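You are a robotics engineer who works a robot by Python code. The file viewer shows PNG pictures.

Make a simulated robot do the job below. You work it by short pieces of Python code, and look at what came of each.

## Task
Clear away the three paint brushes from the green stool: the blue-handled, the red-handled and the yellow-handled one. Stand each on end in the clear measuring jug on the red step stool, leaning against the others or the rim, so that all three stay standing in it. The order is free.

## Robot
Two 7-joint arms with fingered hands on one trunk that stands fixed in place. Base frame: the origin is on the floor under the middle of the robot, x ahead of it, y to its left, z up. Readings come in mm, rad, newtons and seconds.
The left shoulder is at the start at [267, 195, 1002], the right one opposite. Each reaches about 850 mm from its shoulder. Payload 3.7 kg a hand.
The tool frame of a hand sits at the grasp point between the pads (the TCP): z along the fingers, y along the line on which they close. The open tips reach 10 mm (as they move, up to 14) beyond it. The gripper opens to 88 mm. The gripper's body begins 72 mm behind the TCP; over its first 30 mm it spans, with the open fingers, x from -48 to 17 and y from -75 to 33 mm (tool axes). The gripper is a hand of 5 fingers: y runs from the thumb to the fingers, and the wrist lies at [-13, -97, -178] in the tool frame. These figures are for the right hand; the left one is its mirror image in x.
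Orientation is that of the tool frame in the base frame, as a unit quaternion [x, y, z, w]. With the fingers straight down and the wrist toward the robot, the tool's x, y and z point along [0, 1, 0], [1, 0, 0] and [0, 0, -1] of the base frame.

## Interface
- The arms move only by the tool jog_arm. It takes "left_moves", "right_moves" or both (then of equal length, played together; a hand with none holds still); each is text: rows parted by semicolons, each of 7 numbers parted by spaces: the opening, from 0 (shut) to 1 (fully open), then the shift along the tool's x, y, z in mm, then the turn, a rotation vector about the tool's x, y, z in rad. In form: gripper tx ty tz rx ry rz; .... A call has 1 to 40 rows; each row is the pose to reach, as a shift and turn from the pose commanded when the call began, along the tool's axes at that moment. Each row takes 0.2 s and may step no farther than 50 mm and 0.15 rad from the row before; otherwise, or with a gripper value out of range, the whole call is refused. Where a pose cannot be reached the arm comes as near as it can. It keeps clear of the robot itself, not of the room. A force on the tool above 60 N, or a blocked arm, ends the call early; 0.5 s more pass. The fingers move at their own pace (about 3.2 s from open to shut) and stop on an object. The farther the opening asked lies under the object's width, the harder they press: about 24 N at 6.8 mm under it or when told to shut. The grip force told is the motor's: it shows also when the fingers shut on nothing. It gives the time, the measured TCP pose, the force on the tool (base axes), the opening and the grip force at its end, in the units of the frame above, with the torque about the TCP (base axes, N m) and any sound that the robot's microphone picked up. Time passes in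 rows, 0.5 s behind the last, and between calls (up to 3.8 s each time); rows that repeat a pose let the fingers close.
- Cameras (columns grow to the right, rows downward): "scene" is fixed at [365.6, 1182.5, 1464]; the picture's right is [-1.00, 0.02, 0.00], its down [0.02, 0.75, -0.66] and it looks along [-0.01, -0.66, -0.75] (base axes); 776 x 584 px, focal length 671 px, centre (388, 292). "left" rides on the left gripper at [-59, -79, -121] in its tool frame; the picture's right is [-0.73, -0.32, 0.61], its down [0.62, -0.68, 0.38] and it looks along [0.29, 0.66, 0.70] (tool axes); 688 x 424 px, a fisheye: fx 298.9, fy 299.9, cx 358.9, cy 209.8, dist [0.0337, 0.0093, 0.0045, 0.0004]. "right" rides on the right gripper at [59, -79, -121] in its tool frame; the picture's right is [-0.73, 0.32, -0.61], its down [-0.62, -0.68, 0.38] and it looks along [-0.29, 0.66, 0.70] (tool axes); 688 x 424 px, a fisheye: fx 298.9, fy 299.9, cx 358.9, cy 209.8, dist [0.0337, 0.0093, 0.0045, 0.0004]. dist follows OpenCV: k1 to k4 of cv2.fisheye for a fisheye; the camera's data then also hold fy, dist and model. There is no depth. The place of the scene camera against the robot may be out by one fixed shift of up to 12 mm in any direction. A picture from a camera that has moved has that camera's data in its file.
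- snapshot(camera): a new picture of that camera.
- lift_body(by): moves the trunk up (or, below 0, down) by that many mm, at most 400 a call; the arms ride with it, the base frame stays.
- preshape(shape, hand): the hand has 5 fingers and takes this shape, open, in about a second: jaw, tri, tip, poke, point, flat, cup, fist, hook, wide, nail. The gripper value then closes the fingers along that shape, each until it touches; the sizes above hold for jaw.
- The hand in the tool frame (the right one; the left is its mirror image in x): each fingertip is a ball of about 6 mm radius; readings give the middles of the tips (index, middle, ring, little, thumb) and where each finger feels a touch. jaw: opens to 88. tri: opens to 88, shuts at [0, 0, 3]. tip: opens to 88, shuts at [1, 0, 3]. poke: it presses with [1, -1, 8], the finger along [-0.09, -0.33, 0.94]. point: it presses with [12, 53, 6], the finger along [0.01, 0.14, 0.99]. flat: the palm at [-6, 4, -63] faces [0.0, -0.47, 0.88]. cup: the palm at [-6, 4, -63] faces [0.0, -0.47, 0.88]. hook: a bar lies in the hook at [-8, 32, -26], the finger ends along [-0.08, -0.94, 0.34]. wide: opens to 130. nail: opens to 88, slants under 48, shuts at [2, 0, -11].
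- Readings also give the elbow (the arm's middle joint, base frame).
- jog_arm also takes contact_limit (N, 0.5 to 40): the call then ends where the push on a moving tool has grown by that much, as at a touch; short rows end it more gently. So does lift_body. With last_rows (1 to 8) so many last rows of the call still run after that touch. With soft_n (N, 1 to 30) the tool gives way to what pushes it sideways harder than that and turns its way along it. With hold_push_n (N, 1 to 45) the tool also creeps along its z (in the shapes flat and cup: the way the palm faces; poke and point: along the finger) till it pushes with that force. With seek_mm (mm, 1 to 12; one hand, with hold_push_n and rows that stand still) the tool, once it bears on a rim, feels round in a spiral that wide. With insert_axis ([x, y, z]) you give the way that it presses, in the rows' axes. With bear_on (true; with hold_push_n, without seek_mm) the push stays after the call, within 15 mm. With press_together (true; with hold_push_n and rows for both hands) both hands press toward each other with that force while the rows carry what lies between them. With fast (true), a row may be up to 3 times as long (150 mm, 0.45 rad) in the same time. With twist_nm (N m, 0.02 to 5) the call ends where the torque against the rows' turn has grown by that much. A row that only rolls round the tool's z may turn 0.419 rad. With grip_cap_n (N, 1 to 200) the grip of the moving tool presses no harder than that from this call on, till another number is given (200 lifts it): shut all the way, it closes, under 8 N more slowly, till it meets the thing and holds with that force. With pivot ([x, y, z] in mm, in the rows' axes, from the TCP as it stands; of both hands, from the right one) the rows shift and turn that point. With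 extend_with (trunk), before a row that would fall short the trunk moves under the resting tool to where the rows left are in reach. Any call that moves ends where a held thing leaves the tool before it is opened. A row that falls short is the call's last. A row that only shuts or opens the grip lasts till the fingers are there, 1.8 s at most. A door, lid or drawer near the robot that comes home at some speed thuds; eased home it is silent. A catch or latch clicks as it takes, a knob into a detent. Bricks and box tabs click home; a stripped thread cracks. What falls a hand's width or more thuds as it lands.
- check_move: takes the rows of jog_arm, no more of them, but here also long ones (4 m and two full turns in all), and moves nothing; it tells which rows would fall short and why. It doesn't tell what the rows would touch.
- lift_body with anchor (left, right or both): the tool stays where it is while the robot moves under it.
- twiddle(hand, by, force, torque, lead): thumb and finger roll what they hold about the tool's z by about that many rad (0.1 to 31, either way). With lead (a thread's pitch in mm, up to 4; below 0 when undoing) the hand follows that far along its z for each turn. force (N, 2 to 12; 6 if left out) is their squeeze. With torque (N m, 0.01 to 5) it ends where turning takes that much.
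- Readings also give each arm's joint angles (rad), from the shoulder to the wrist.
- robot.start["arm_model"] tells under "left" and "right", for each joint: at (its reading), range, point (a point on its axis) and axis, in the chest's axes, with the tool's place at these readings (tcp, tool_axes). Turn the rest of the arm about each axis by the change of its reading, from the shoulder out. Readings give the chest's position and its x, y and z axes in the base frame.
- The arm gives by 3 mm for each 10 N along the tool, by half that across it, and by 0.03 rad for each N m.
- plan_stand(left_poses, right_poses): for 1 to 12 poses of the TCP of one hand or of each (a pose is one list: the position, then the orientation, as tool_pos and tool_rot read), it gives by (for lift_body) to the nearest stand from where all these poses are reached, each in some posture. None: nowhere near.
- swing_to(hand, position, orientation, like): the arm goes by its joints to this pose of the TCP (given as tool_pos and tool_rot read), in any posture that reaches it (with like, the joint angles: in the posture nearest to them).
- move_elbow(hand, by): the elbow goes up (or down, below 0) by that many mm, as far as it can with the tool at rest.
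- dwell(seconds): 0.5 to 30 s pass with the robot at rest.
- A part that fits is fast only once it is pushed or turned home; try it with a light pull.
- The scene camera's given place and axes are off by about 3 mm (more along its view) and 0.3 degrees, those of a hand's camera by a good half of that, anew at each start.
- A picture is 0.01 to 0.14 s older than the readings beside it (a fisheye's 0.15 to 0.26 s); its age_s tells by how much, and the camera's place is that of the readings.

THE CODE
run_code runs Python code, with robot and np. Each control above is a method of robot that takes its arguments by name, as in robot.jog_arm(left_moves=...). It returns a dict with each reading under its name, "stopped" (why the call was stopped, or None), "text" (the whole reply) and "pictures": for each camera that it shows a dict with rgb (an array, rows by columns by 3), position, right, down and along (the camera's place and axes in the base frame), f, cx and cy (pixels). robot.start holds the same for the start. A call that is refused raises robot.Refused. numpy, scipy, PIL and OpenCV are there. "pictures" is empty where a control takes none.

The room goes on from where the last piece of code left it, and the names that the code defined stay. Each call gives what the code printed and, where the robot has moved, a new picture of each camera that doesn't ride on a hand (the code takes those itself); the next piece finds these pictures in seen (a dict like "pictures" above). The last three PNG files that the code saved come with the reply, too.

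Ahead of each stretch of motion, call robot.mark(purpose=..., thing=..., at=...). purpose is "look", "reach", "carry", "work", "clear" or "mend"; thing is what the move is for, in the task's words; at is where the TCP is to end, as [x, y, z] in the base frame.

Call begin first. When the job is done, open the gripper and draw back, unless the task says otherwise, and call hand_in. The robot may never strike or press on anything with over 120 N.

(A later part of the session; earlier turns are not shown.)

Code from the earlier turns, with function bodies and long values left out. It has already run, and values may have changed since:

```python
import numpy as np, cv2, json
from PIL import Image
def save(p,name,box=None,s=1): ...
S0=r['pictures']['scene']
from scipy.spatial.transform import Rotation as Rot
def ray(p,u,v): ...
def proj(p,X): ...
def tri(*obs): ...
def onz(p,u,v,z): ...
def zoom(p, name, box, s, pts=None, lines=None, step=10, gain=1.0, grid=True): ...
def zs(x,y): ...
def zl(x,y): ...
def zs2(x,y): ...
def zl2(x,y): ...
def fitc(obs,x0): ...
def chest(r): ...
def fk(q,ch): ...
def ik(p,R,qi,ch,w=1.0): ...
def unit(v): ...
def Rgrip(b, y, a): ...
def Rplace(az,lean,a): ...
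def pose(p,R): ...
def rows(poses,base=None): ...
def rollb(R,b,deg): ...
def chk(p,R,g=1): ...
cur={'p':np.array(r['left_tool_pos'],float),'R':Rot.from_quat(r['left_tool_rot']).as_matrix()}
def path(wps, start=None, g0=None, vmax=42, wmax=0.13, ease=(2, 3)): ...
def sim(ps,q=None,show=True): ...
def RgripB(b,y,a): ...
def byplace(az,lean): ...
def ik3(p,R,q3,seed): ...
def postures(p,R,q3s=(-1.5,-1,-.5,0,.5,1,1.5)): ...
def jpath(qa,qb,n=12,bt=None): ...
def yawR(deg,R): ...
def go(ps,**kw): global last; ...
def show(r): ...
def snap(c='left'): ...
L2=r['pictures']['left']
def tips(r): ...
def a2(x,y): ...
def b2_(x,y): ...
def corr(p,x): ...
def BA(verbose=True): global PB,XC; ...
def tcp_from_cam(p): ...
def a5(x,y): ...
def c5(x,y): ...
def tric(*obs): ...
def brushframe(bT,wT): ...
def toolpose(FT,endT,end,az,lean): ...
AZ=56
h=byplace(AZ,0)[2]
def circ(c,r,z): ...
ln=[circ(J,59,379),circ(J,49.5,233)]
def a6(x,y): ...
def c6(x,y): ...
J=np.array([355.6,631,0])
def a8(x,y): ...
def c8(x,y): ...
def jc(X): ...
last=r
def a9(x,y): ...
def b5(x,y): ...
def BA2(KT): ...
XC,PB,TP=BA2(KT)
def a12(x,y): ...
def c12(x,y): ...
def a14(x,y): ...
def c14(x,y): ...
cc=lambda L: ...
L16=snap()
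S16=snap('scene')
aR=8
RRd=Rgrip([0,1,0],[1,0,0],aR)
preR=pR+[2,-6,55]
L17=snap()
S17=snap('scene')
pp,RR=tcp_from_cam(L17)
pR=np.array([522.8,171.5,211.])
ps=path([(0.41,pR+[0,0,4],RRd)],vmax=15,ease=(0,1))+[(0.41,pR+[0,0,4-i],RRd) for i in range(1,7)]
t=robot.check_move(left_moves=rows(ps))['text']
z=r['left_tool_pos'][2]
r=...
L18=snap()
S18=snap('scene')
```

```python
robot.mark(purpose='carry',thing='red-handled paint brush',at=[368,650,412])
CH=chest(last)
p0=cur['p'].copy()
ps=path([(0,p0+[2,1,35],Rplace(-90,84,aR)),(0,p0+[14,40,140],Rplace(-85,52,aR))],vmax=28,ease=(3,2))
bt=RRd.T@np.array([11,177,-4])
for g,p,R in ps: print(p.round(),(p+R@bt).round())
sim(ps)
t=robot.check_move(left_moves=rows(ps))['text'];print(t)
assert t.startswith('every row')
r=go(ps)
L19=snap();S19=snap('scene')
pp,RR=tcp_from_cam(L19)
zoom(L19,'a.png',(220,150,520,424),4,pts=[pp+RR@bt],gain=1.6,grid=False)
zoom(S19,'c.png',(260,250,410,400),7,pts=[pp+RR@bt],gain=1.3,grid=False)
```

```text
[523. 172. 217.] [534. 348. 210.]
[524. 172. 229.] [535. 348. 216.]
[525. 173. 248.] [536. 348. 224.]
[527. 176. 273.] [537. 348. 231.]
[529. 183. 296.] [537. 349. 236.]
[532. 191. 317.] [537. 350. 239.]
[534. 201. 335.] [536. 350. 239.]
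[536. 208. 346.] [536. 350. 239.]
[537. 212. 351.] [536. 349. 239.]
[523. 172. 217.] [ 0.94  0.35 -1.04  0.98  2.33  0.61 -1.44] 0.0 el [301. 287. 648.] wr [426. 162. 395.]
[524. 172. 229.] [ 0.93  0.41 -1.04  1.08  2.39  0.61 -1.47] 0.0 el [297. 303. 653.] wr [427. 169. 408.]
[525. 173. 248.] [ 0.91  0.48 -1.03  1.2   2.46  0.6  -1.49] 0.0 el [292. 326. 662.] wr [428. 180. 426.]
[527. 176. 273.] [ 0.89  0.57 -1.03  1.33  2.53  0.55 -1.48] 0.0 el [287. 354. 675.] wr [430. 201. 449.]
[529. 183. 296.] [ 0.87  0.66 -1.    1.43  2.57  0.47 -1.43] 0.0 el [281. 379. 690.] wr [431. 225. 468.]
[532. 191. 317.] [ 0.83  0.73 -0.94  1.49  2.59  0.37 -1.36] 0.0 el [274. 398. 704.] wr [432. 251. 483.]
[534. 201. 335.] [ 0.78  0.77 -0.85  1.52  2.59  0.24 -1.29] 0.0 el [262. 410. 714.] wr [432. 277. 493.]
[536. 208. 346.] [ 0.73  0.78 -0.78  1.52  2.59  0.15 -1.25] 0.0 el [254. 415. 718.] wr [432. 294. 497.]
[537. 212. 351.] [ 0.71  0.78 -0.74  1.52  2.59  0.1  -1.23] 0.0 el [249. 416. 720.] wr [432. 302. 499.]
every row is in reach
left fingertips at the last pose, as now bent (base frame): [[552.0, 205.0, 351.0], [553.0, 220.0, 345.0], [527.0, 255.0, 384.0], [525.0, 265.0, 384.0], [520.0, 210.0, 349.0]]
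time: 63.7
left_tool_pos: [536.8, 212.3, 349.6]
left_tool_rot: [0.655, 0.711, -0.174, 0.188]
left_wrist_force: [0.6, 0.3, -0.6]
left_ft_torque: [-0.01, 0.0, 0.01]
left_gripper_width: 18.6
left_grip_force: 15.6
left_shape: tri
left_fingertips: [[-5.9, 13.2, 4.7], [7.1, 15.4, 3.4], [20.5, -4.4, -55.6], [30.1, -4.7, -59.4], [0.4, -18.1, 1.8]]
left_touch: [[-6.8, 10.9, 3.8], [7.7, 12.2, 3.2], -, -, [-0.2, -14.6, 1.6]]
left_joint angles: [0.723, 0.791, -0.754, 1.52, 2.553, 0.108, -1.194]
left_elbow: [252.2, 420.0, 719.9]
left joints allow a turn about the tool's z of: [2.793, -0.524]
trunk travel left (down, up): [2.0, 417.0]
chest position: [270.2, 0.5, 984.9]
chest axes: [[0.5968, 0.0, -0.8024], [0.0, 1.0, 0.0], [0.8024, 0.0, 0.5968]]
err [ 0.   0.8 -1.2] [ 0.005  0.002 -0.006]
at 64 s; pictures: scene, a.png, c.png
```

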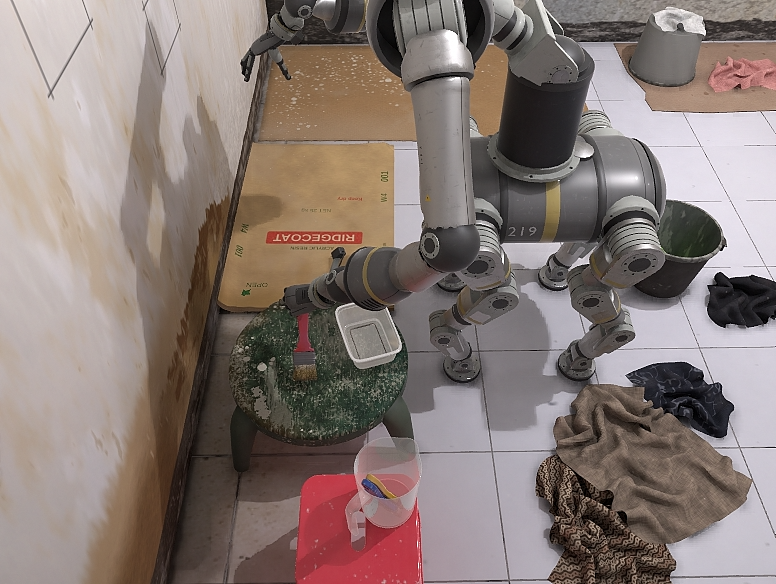

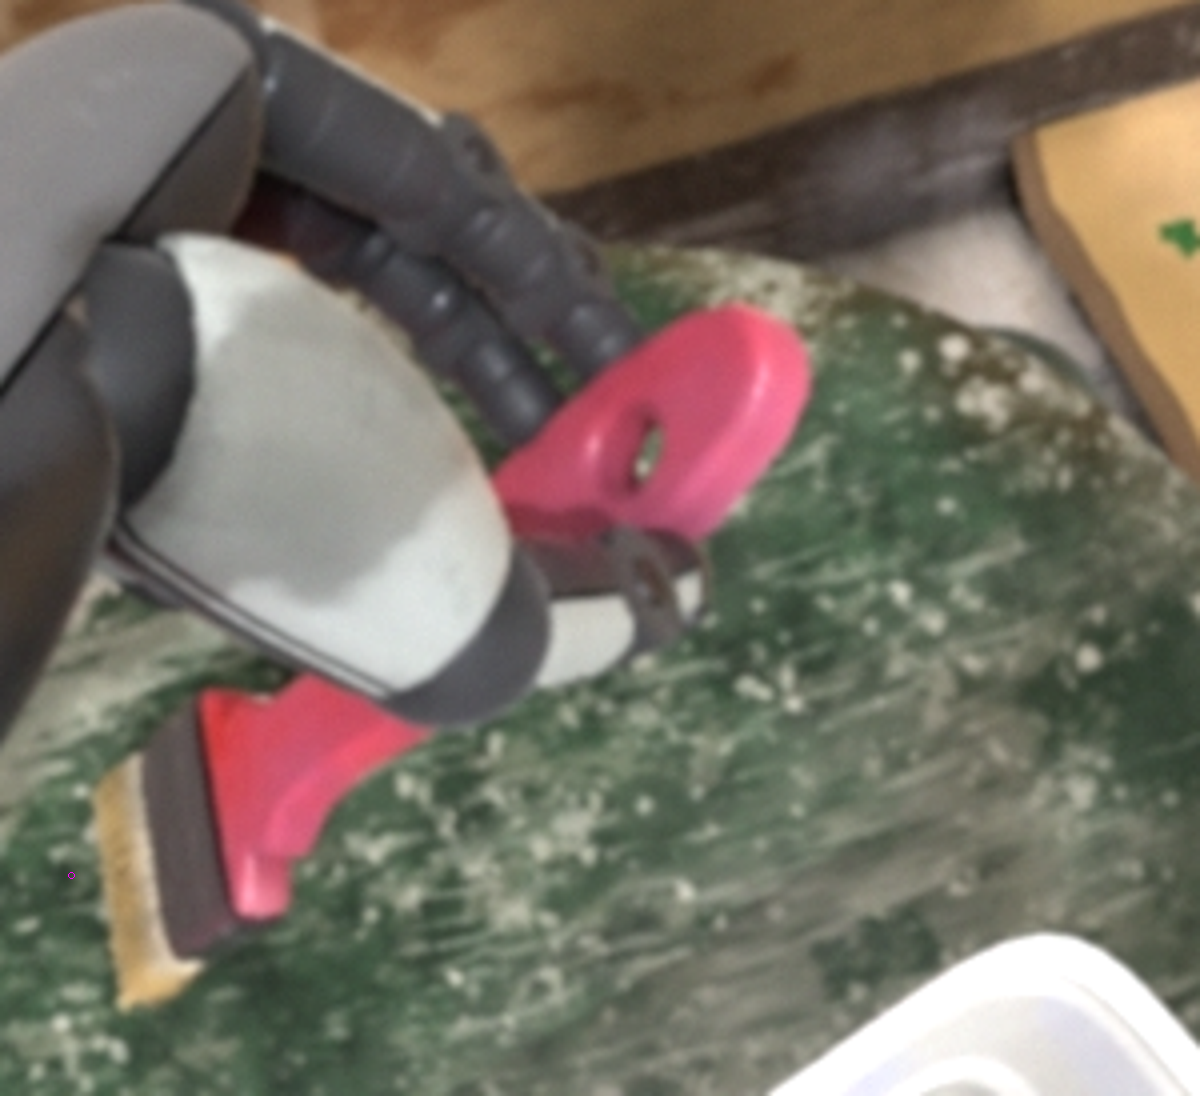

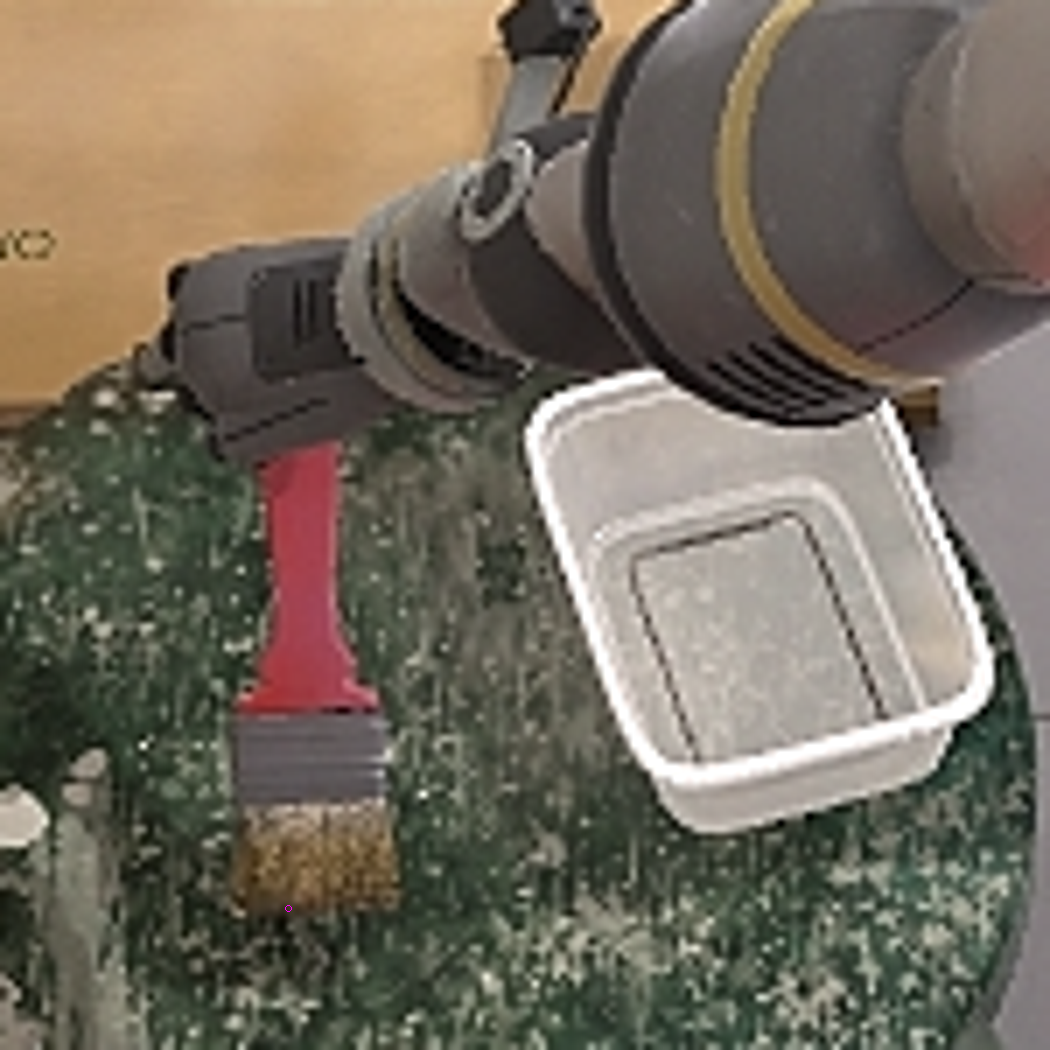

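```python
def a19(x,y): return (L19,220+x/4,150+y/4)
def c19(x,y): return (S19,260+x/7,250+y/7)
H={}
for k,a,c in [('ff',(200,695),(236,712)),('fn',(238,920),(383,708)),('bf',(95,785),(236,915)),('bn',(120,1010),(400,905))]:
    X,e=tric(a19(*a),c19(*c));H[k]=RR.T@(X-pp);print(k,X.round(1),H[k].round(1),e)
endT=(H['bn']+H['bf'])/2+[-1,0,4];print(endT,np.degrees(np.arctan2(endT[2],endT[0])))
def a16(x,y): return (L16,200+x/3.6,150+y/3.6)
def c16(x,y): return (S16,330+x/7,400+y/7)
print('yellow tip',jc(tric(a16(895,478),c16(270,535))[0]),'blue tip',jc(tric(a16(957,470),c16(237,570))[0]))
for a in [(485,762),(525,938)]: p_,u,v=a16(*a);print('yellow front corner',jc(onz(corr(p_,XC),u,v,238)))
FT=brushframe(endT-[0,-1,3],(H['bf']-H['bn'])+(H['ff']-H['fn']));print((cur['R']@FT).round(2))
w1=toolpose(FT,endT,[530,362,265],-58,27);w2=toolpose(FT,endT,[500,425,345],-22,8);w3=toolpose(FT,endT,[425,525,403],18,4);w4=toolpose(FT,endT,J-21*h+[0,0,405],AZ-4,5)
ps=path([(0,*w1),(0,*w2),(0,*w3),(0,*w4)],vmax=32,wmax=0.115,ease=(3,3))
print(len(ps));q=sim(ps[1::2]+ps[-1:])
print([ (p+R@endT).round().tolist() for g,p,R in ps])
w5=toolpose(FT,endT,J-20*h+[0,0,236],AZ-1,14);sim([(0,*w5)],q)
t=robot.check_move(left_moves=rows(ps+[(0,*w5)]))['text'];print(t)
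```

```text
ff [557.4 299.1 274.4] [110.7  25.8  23.3] [0.0, 0.0]
fn [511.8 297.5 273.2] [113.2 -19.8  23.4] [0.3, 0.3]
bf [559.8 345.8 231.4] [172.3  32.   37.6] [1.3, 1.3]
bn [507.3 344.  232.1] [174.2 -20.5  35.8] [0.2, 0.2]
[172.26916297   5.72245081  40.70300531] 13.29379474047111
yellow tip [ 54.5   1.5 437.1] blue tip [ 67.1   0.1 438.7]
yellow front corner [-12.2  33.  238. ]
yellow front corner [-10.9 -28.7 238. ]
[[-0.03  1.    0.03]
 [ 0.74  0.04 -0.67]
 [-0.67  0.01 -0.74]]
26
[546. 221. 360.] [ 0.67  0.77 -0.66  1.52  2.57  0.07 -1.16] 0.0 el [241. 415. 720.] wr [433. 312. 502.]
[561. 246. 382.] [ 0.57  0.73 -0.46  1.54  2.61  0.02 -1.11] 0.0 el [217. 408. 720.] wr [431. 333. 511.]
[571. 279. 409.] [ 0.45  0.66 -0.24  1.58  2.66 -0.03 -1.07] 0.0 el [185. 394. 719.] wr [420. 353. 523.]
[570. 315. 440.] [ 0.34  0.56 -0.02  1.63  2.72 -0.09 -1.04] 0.0 el [151. 372. 717.] wr [400. 372. 535.]
[556. 353. 472.] [ 0.25  0.41  0.18  1.69  2.76 -0.14 -1.04] 0.0 el [115. 334. 715.] wr [370. 382. 547.]
[535. 392. 503.] [ 0.2   0.26  0.35  1.76  2.8  -0.15 -1.03] 0.0 el [ 89. 292. 713.] wr [341. 386. 562.]
[511. 434. 531.] [ 0.17  0.13  0.49  1.86  2.84 -0.07 -1.01] 0.0 el [ 74. 253. 713.] wr [320. 387. 583.]
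[483. 470. 557.] [ 0.19 -0.02  0.62  1.95  2.83  0.04 -1.  ] 0.0 el [ 74. 207. 707.] wr [307. 382. 604.]
[454. 505. 575.] [ 0.26 -0.16  0.76  2.    2.79  0.13 -1.01] 0.0 el [ 94. 163. 695.] wr [302. 378. 618.]
[423. 541. 580.] [ 0.4  -0.26  0.92  2.    2.73  0.21 -1.  ] 0.0 el [132. 133. 677.] wr [303. 383. 622.]
[391. 579. 581.] [ 0.57 -0.31  1.09  1.98  2.63  0.3  -0.98] 0.0 el [179. 121. 660.] wr [310. 398. 623.]
[363. 611. 582.] [ 0.73 -0.3   1.24  1.94  2.5   0.39 -0.95] 0.0 el [225. 124. 647.] wr [320. 417. 625.]
[351. 624. 582.] [ 0.8  -0.28  1.3   1.92  2.44  0.42 -0.94] 0.0 el [246. 130. 643.] wr [325. 428. 626.]
[351. 624. 582.] [ 0.8  -0.28  1.3   1.92  2.44  0.42 -0.94] 0.0 el [246. 130. 643.] wr [325. 428. 626.]
[[532.0, 341.0, 230.0], [532.0, 343.0, 232.0], [533.0, 346.0, 235.0], [532.0, 349.0, 240.0], [532.0, 353.0, 248.0], [531.0, 358.0, 256.0], [530.0, 362.0, 265.0], [528.0, 368.0, 276.0], [526.0, 375.0, 288.0], [522.0, 384.0, 301.0], [517.0, 395.0, 314.0], [511.0, 408.0, 328.0], [502.0, 422.0, 342.0], [491.0, 437.0, 355.0], [480.0, 453.0, 368.0], [468.0, 469.0, 380.0], [456.0, 485.0, 390.0], [443.0, 502.0, 398.0], [430.0, 519.0, 403.0], [415.0, 537.0, 403.0], [400.0, 555.0, 404.0], [384.0, 572.0, 404.0], [368.0, 589.0, 405.0], [356.0, 601.0, 405.0], [348.0, 610.0, 405.0], [344.0, 614.0, 405.0]]
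[367. 648. 409.] [ 0.78 -0.01  1.07  1.21  1.71  0.52 -0.03] 0.0 el [246. 217. 637.] wr [356. 458. 479.]
every row is in reach
left fingertips at the last pose, as now bent (base frame): [[358.0, 662.0, 413.0], [353.0, 656.0, 400.0], [338.0, 597.0, 414.0], [335.0, 590.0, 407.0], [383.0, 640.0, 408.0]]
at 64 s; pictures: scene
```

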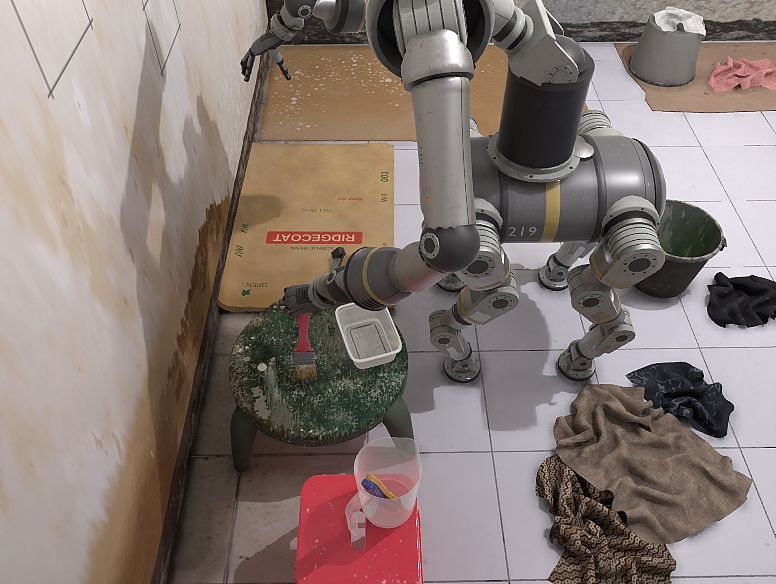

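```python
best=[]
w4=toolpose(FT,endT,J-24*h+[0,0,405],AZ-4,6)
for az1,l1,az2,l2,az3,l3 in [(-50,42,-15,30,18,15),(-45,46,-10,35,22,18),(-50,38,-15,22,18,10),(-40,42,-5,28,25,14),(-55,45,-25,32,10,16)]:
    w1=toolpose(FT,endT,[480,385,300],az1,l1);w2=toolpose(FT,endT,[430,450,375],az2,l2);w3=toolpose(FT,endT,[385,530,408],az3,l3)
    ps=path([(0,*w1),(0,*w2),(0,*w3),(0,*w4)],vmax=32,wmax=0.115,ease=(3,3))
    q=np.array(last['left_joint angles']);Q=[q];E=[]
    for g,p,R in ps:
        q,e=ik(p,R,q,CH);Q.append(q);E.append(fk(q,CH)[2][3][1])
    Q=np.array(Q);print((az1,l1,az2,l2,az3,l3),len(ps),'len',np.linalg.norm(np.diff(Q,axis=0),axis=1).sum().round(2),'maxstep',np.abs(np.diff(Q,axis=0)).max().round(2),'min elbow y',round(min(E)),q.round(2))
    best.append(ps)
```

```text
(-50, 42, -15, 30, 18, 15) 26 len 2.74 maxstep 0.1 min elbow y 241 [ 0.25  0.08  0.71  1.93  2.29  0.96 -0.19]
(-45, 46, -10, 35, 22, 18) 26 len 2.77 maxstep 0.1 min elbow y 285 [ 0.14  0.22  0.59  1.93  2.33  1.1  -0.03]
(-50, 38, -15, 22, 18, 10) 26 len 2.84 maxstep 0.11 min elbow y 188 [ 0.42 -0.09  0.89  1.93  2.27  0.77 -0.4 ]
(-40, 42, -5, 28, 25, 14) 26 len 2.65 maxstep 0.09 min elbow y 265 [ 0.18  0.16  0.64  1.93  2.31  1.04 -0.1 ]
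(-55, 45, -25, 32, 10, 16) 26 len 2.97 maxstep 0.12 min elbow y 237 [ 0.26  0.07  0.72  1.93  2.29  0.95 -0.2 ]
at 64 s; pictures: none, as the robot has not moved
```

```python
ps=best[3]
print([ (p+R@endT).round().tolist() for g,p,R in ps])
w5=toolpose(FT,endT,J-24*h+[0,0,236],AZ-1,15)
t=robot.check_move(left_moves=rows(ps+[(0,*w5)]))['text'];print(t)
assert t.startswith('every row')
robot.mark(purpose='carry',thing='red-handled paint brush',at=[float(v) for v in w5[0]])
r=go(ps)
```

```text
[[530.0, 342.0, 231.0], [528.0, 345.0, 235.0], [523.0, 350.0, 241.0], [516.0, 355.0, 249.0], [508.0, 361.0, 258.0], [500.0, 366.0, 268.0], [492.0, 372.0, 278.0], [485.0, 378.0, 289.0], [480.0, 385.0, 300.0], [474.0, 393.0, 312.0], [466.0, 402.0, 325.0], [457.0, 413.0, 339.0], [448.0, 425.0, 352.0], [438.0, 437.0, 365.0], [430.0, 451.0, 375.0], [421.0, 464.0, 385.0], [413.0, 479.0, 393.0], [405.0, 494.0, 401.0], [396.0, 511.0, 406.0], [386.0, 528.0, 408.0], [376.0, 546.0, 407.0], [366.0, 564.0, 407.0], [356.0, 583.0, 406.0], [349.0, 597.0, 405.0], [345.0, 606.0, 405.0], [342.0, 611.0, 405.0]]
every row is in reach
left fingertips at the last pose, as now bent (base frame): [[358.0, 661.0, 412.0], [352.0, 655.0, 399.0], [338.0, 596.0, 415.0], [334.0, 589.0, 407.0], [382.0, 639.0, 408.0]]
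time: 70.0
left_tool_pos: [351.8, 624.3, 582.8]
left_tool_rot: [-0.373, 0.719, 0.255, 0.528]
left_wrist_force: [-0.6, 1.2, -1.1]
left_ft_torque: [0.0, -0.01, -0.03]
left_gripper_width: 19.0
left_grip_force: 15.0
left_shape: tri
left_fingertips: [[-7.7, 12.8, 4.1], [6.8, 14.9, 2.6], [20.9, -3.1, -54.9], [30.0, -4.3, -60.2], [-1.1, -19.0, 2.4]]
left_touch: [[-8.0, 10.2, 4.1], [6.6, 10.1, 1.8], -, -, [0.0, -15.2, 2.0]]
left_joint angles: [0.084, 0.305, 0.525, 1.927, 2.356, 1.178, 0.045]
left_elbow: [64.0, 310.7, 743.0]
left joints allow a turn about the tool's z of: [4.014, -0.524]
trunk travel left (down, up): [2.0, 417.0]
chest position: [270.3, 0.6, 984.7]
chest axes: [[0.5965, -0.0001, -0.8026], [0.0, 1.0, -0.0001], [0.8026, 0.0, 0.5965]]
err [0.8 0.3 1.4] [ 0.007  0.005 -0.002]
at 70 s; pictures: scene
```

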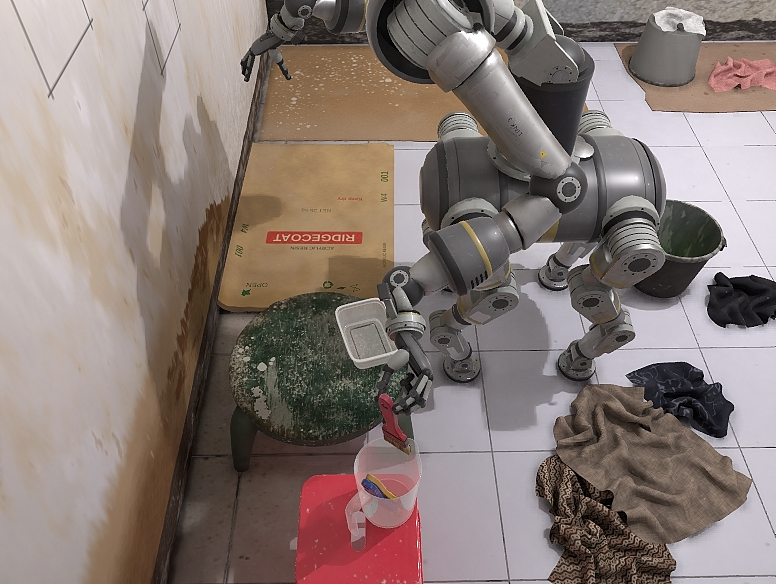

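```python
L20=snap();S20=snap('scene')
pp,RR=tcp_from_cam(L20);print(pp,cur['p'])
pts=[pp+RR@v for v in H.values()]
zoom(L20,'a.png',(150,150,450,424),4,pts=pts,lines=ln,gain=1.3,step=20)
zoom(S20,'c.png',(330,350,460,550),6,pts=pts,gain=1.2)
```

```text
[352.41126091 624.7092956  582.24979317] [351.02156473 623.95089849 581.41682239]
at 70 s; pictures: a.png, c.png
```

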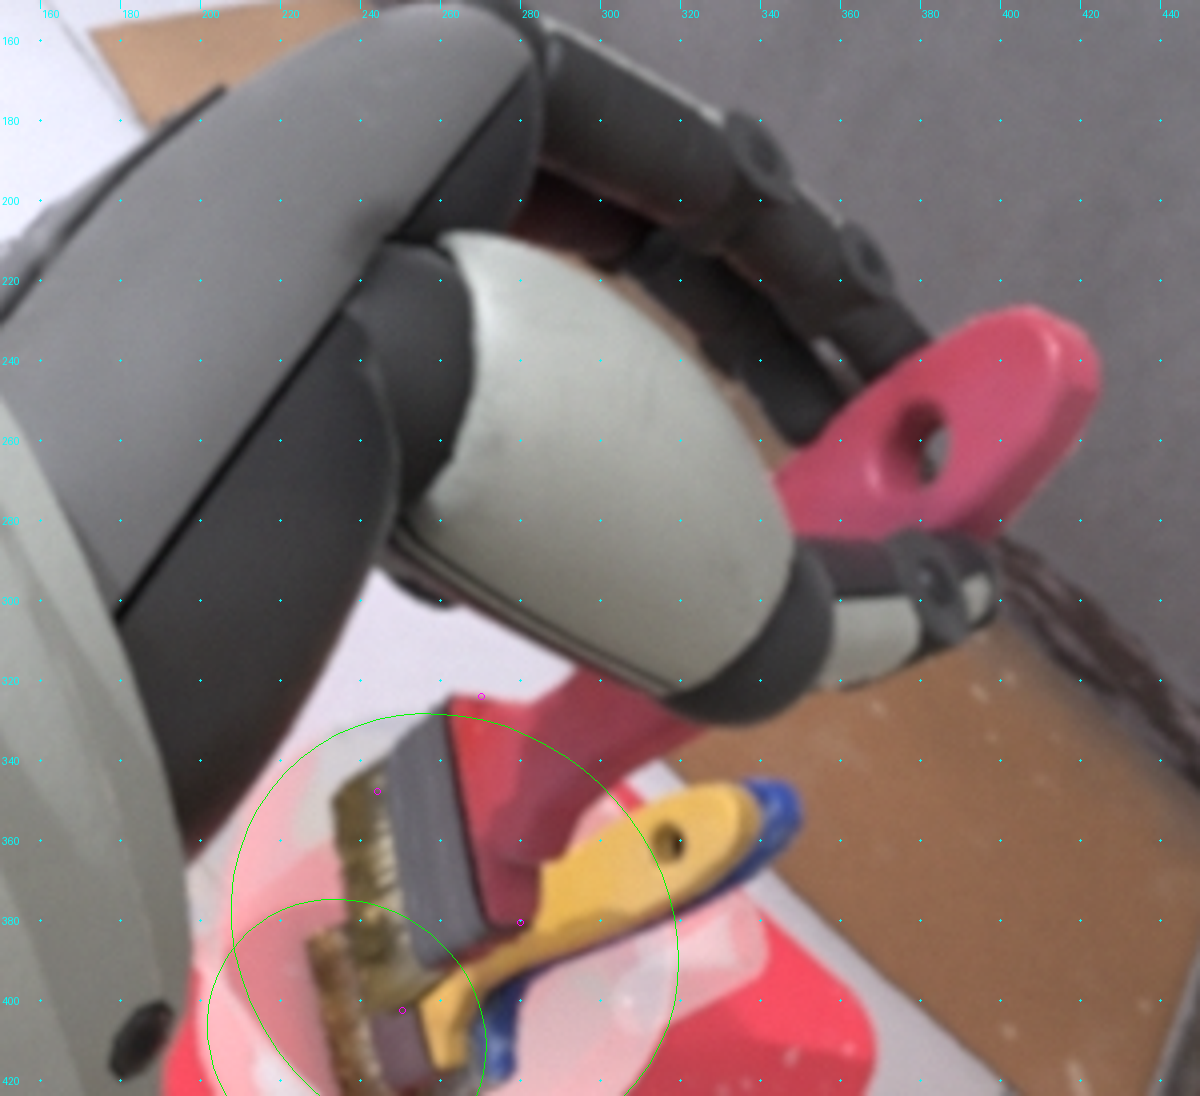

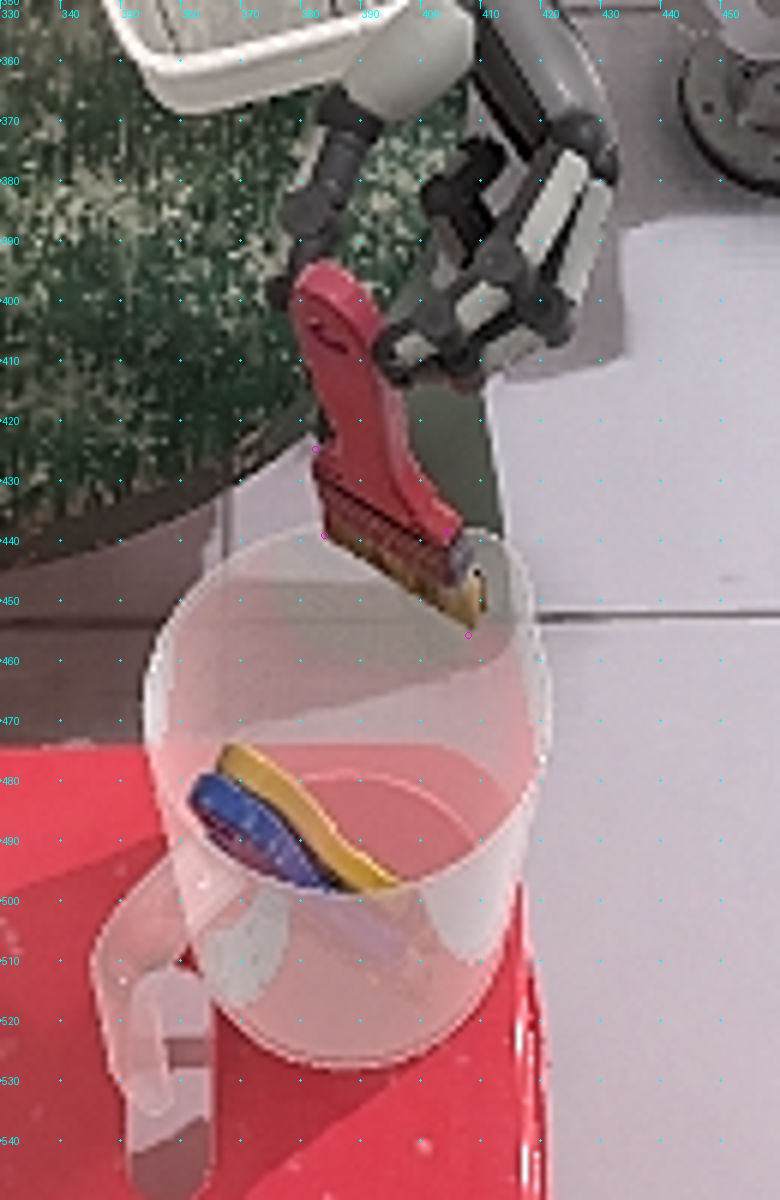

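```python
def a20(x,y): return (L20,150+x/4,150+y/4)
def c20(x,y): return (S20,330+x/6,350+y/6)
H={}
for k,a,c in [('bf',(345,798),(479,620)),('bn',(375,1010),(331,531))]:
    X,e=tric(a20(*a),c20(*c));H[k]=RR.T@(X-pp);print(k,jc(X),H[k].round(1),e)
print('yellow front corner',jc(onz(corr(L20,XC),150+305/4,150+942/4,238)))
endT=(H['bf']+H['bn'])/2;print(endT,np.linalg.norm(endT))
assert np.linalg.norm(endT-[174,6,32])<7
FT=brushframe(endT-[0,-2,3],H['bf']-H['bn'])
cur['p']=cur['p']+[0.8,0.4,1.0];cur['R']=Rot.from_rotvec([0.005,0.004,-0.002]).as_matrix()@cur['R']
w4=toolpose(FT,endT,J-25*h+[0,0,320],AZ,11);w5=toolpose(FT,endT,J-23*h+[0,0,246],AZ,15.5)
robot.mark(purpose='carry',thing='red-handled paint brush',at=[float(v) for v in w5[0]-[0,0,7]])
ps=path([(0,*w4),(0,*w5)],vmax=28,ease=(2,3))
t=robot.check_move(left_moves=rows(ps))['text'];print(t)
assert t.startswith('every row')
r=go(ps)
print()
ps=[(0,w5[0]-[0,0,1.2*i],w5[1]) for i in range(1,11)]
r=go(ps,contact_limit=2.0)
L21=snap();S21=snap('scene')
pp,RR=tcp_from_cam(L21);print(jc(pp+RR@endT))
pts=[pp+RR@v for v in H.values()]
zoom(L21,'a.png',(130,150,480,424),3.4,pts=pts,lines=ln,gain=1.3,grid=False)
zoom(S21,'c.png',(330,400,460,550),7,pts=pts,gain=1.2,grid=False)
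```

```text
bf [-30.7  25.3 404.8] [175.6  29.8  31.8] [1.0, 1.0]
bn [-32.4 -25.7 404.3] [177.3 -21.2  32.8] [2.1, 2.1]
yellow front corner [ -9.8  33.1 238. ]
[176.45348898   4.30786249  32.28439457] 179.43431551923618
every row is in reach
left fingertips at the last pose, as now bent (base frame): [[359.0, 662.0, 424.0], [353.0, 657.0, 411.0], [336.0, 600.0, 423.0], [332.0, 592.0, 416.0], [383.0, 641.0, 420.0]]
time: 72.2
left_tool_pos: [366.9, 650.9, 419.2]
left_tool_rot: [-0.404, 0.739, 0.239, 0.483]
left_wrist_force: [0.8, 0.8, -0.8]
left_ft_torque: [0.01, -0.03, -0.01]
left_gripper_width: 18.9
left_grip_force: 15.6
left_shape: tri
left_fingertips: [[-6.8, 13.2, 4.2], [6.8, 14.9, 2.6], [20.9, -3.1, -54.9], [30.0, -4.3, -60.2], [1.0, -17.7, 2.1]]
left_touch: [[-6.5, 9.5, 3.5], [6.5, 11.1, 2.1], -, -, [-0.1, -14.5, 2.0]]
left_joint angles: [0.433, 0.356, 0.365, 1.248, 2.224, 0.99, 0.274]
left_elbow: [159.1, 322.1, 686.6]
left joints allow a turn about the tool's z of: [4.189, -0.698]
trunk travel left (down, up): [2.0, 417.0]
chest position: [270.4, 0.5, 984.5]
chest axes: [[0.596, 0.0, -0.803], [0.0, 1.0, -0.0001], [0.803, 0.0, 0.596]]
err [ 0.6  0.4 -0.5] [ 0.002 -0.001  0.003]

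time: 74.5
left_tool_pos: [365.0, 649.7, 409.9]
left_tool_rot: [-0.404, 0.739, 0.239, 0.483]
left_wrist_force: [-0.6, -0.3, 1.2]
left_ft_torque: [0.01, 0.01, -0.04]
left_gripper_width: 18.8
left_grip_force: 16.4
left_shape: tri
left_fingertips: [[-6.8, 13.2, 4.2], [6.8, 14.9, 2.6], [20.9, -3.1, -54.9], [30.0, -4.3, -60.2], [-0.8, -17.6, 1.9]]
left_touch: [[-7.7, 10.1, 3.8], [7.6, 11.2, 1.3], -, -, [-0.1, -15.1, 2.4]]
left_joint angles: [0.456, 0.356, 0.356, 1.201, 2.201, 0.976, 0.302]
left_elbow: [166.8, 320.4, 679.6]
left joints allow a turn about the tool's z of: [1.396, -0.698]
trunk travel left (down, up): [2.0, 418.0]
chest position: [270.3, 0.4, 984.5]
chest axes: [[0.5961, 0.0001, -0.8029], [0.0, 1.0, 0.0001], [0.8029, -0.0001, 0.5961]]
stopped in row 9 (left hand): the force on the tool changed by as much as was asked; the commanded pose now lies on the row's line, as far along as the tool got
err [-1.3 -0.8  2.2] [ 0.002 -0.001  0.003]
[-22.1   1.  235.4]
at 74 s; pictures: scene, a.png, c.png
```

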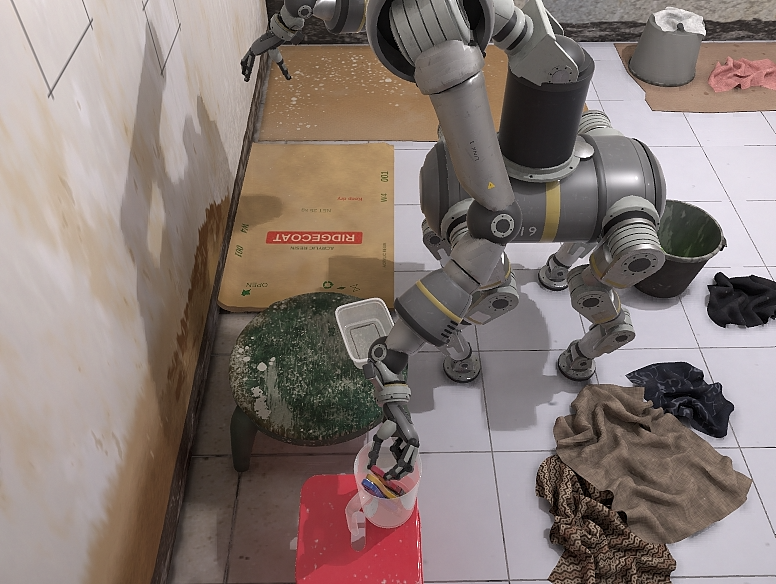

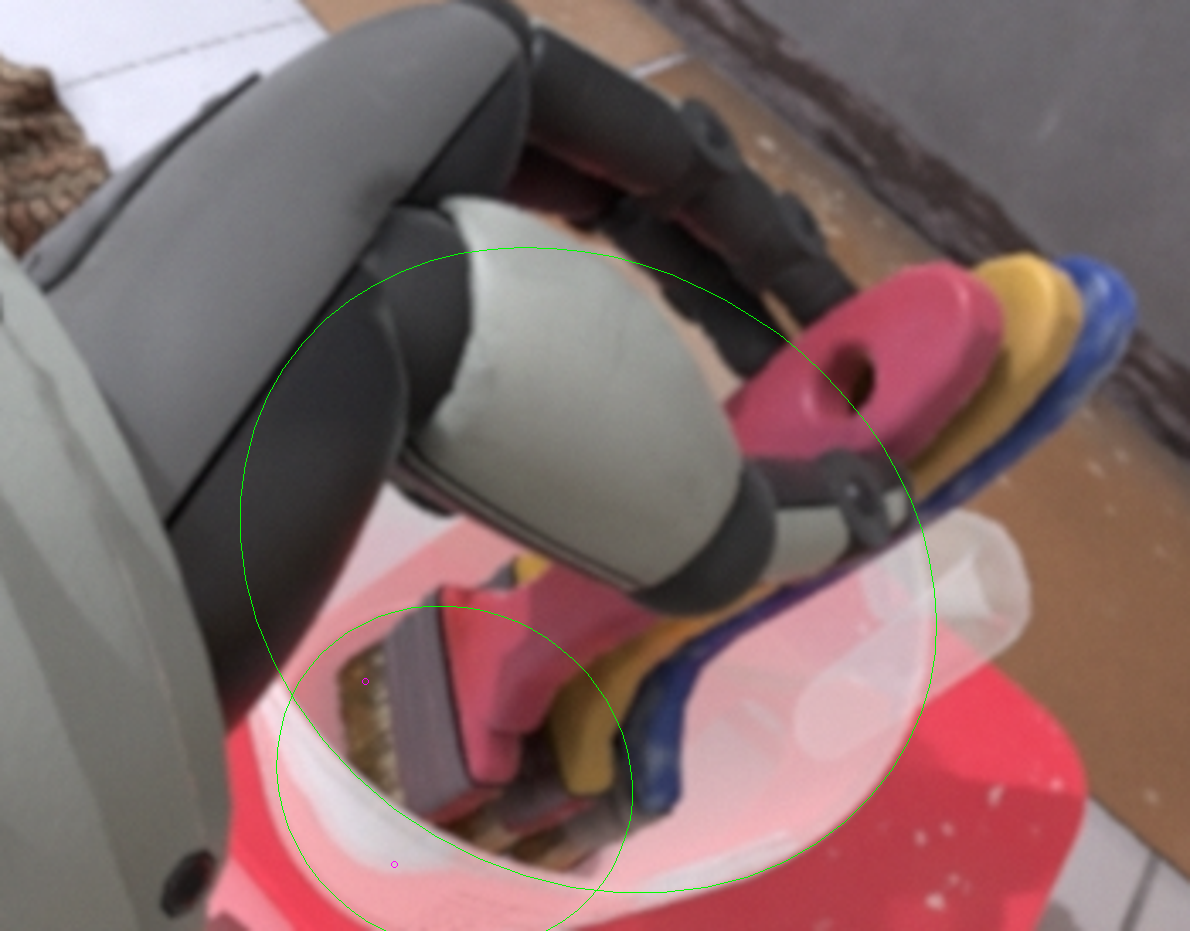

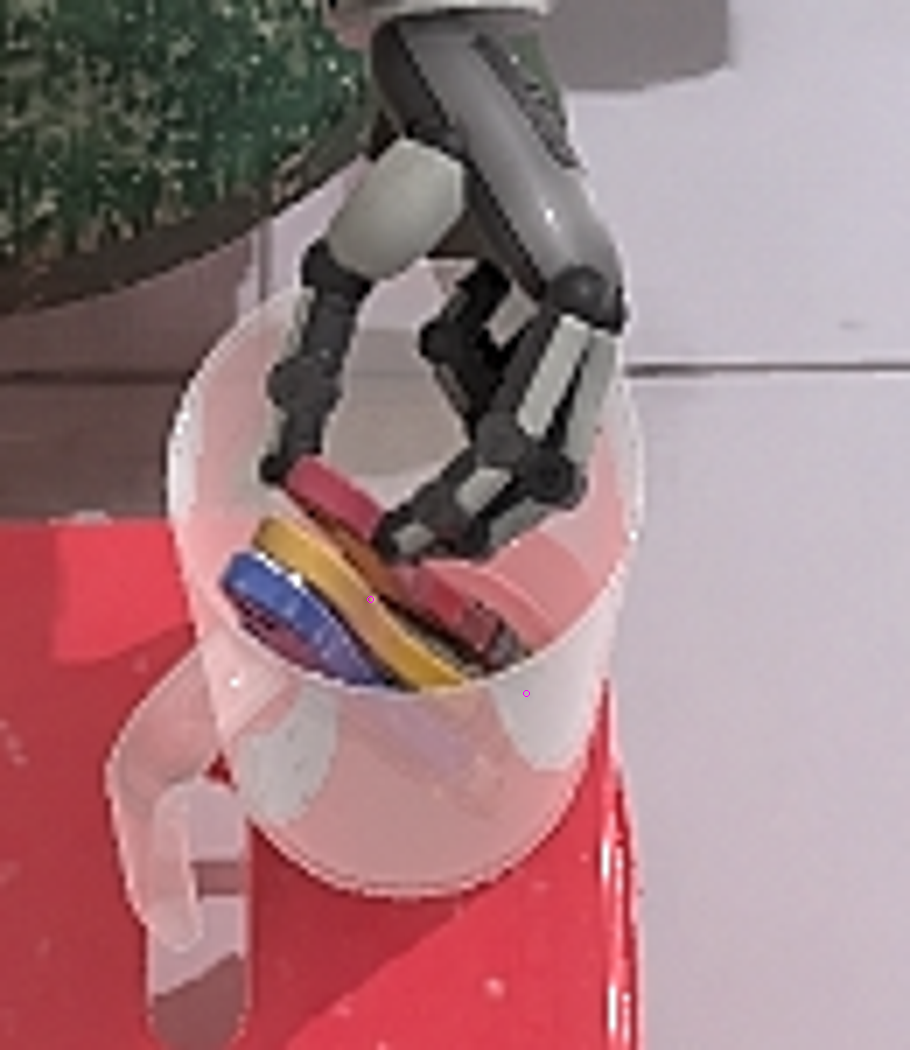

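```python
cur['p']=w5[0]-[0,0,9.5];cur['R']=w5[1]
e0=cur['p']+cur['R']@endT
w6=toolpose(FT,endT,e0,AZ,17)
b1=w6[0]-25*h+[0,0,55];b2=np.array([335,560,575.])
robot.mark(purpose='clear',thing='red-handled paint brush',at=[float(v) for v in b2])
ps=[(0,*w6),(0.46,*w6)]+path([(0.5,b1,w6[1]),(1,b2,Rplace(30,25,20))],start=dict(p=w6[0],R=w6[1],g=0.46),vmax=28,ease=(2,3))
t=robot.check_move(left_moves=rows(ps))['text'];print(t)
assert t.startswith('every row')
r=go(ps)
```

```text
every row is in reach
left fingertips at the last pose, as now bent (base frame): [[334.0, 575.0, 576.0], [324.0, 571.0, 567.0], [289.0, 530.0, 598.0], [280.0, 524.0, 594.0], [345.0, 545.0, 573.0]]
time: 78.6
left_tool_pos: [335.0, 559.8, 574.0]
left_tool_rot: [-0.24, 0.891, 0.1, 0.371]
left_wrist_force: [0.3, 0.0, -0.4]
left_ft_torque: [-0.01, 0.02, 0.0]
left_gripper_width: 86.6
left_grip_force: 0.1
left_shape: tri
left_fingertips: [[-6.9, 47.8, 2.5], [6.8, 48.4, 4.4], [21.0, -6.6, -47.6], [31.5, -6.4, -53.3], [-0.1, -49.1, 3.1]]
left_joint angles: [-0.323, 0.435, 0.524, 2.178, 2.733, 1.012, -0.305]
left_elbow: [12.0, 348.7, 852.6]
left joints allow a turn about the tool's z of: [4.014, 0.0]
trunk travel left (down, up): [2.0, 418.0]
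chest position: [270.4, 0.5, 984.6]
chest axes: [[0.5963, 0.0, -0.8027], [0.0, 1.0, 0.0], [0.8027, 0.0, 0.5963]]
err [ 0.  -0.2 -1. ] [ 0.002 -0.003  0.003]
at 79 s; pictures: scene
```

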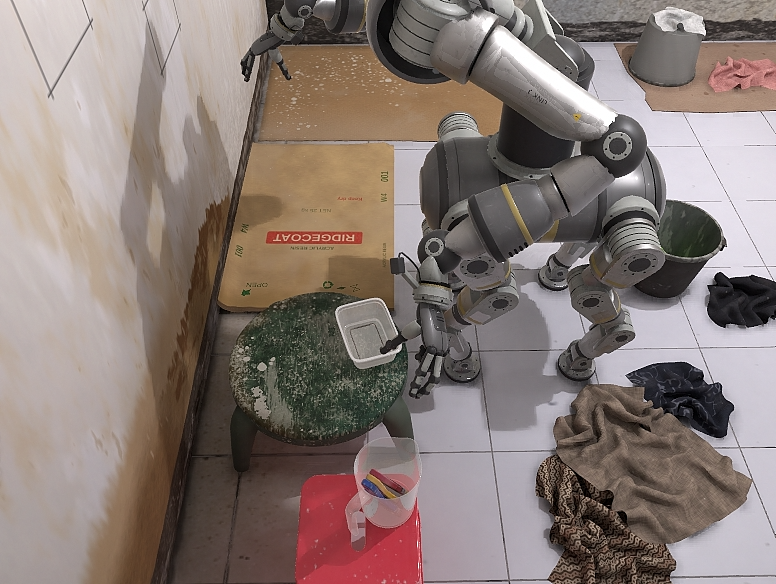

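```python
L22=snap();S22=snap('scene')
save(L22,'l.png',None,2)
zoom(S22,'c.png',(330,400,460,550),7,lines=ln,gain=1.2,grid=False)
a=Image.fromarray(np.hstack([S0['rgb'][240:584,210:460],S22['rgb'][240:584,210:460]]));a.resize((1500,1032),Image.BICUBIC).save('d.png')
```

```text
at 79 s; pictures: l.png, c.png, d.png
```

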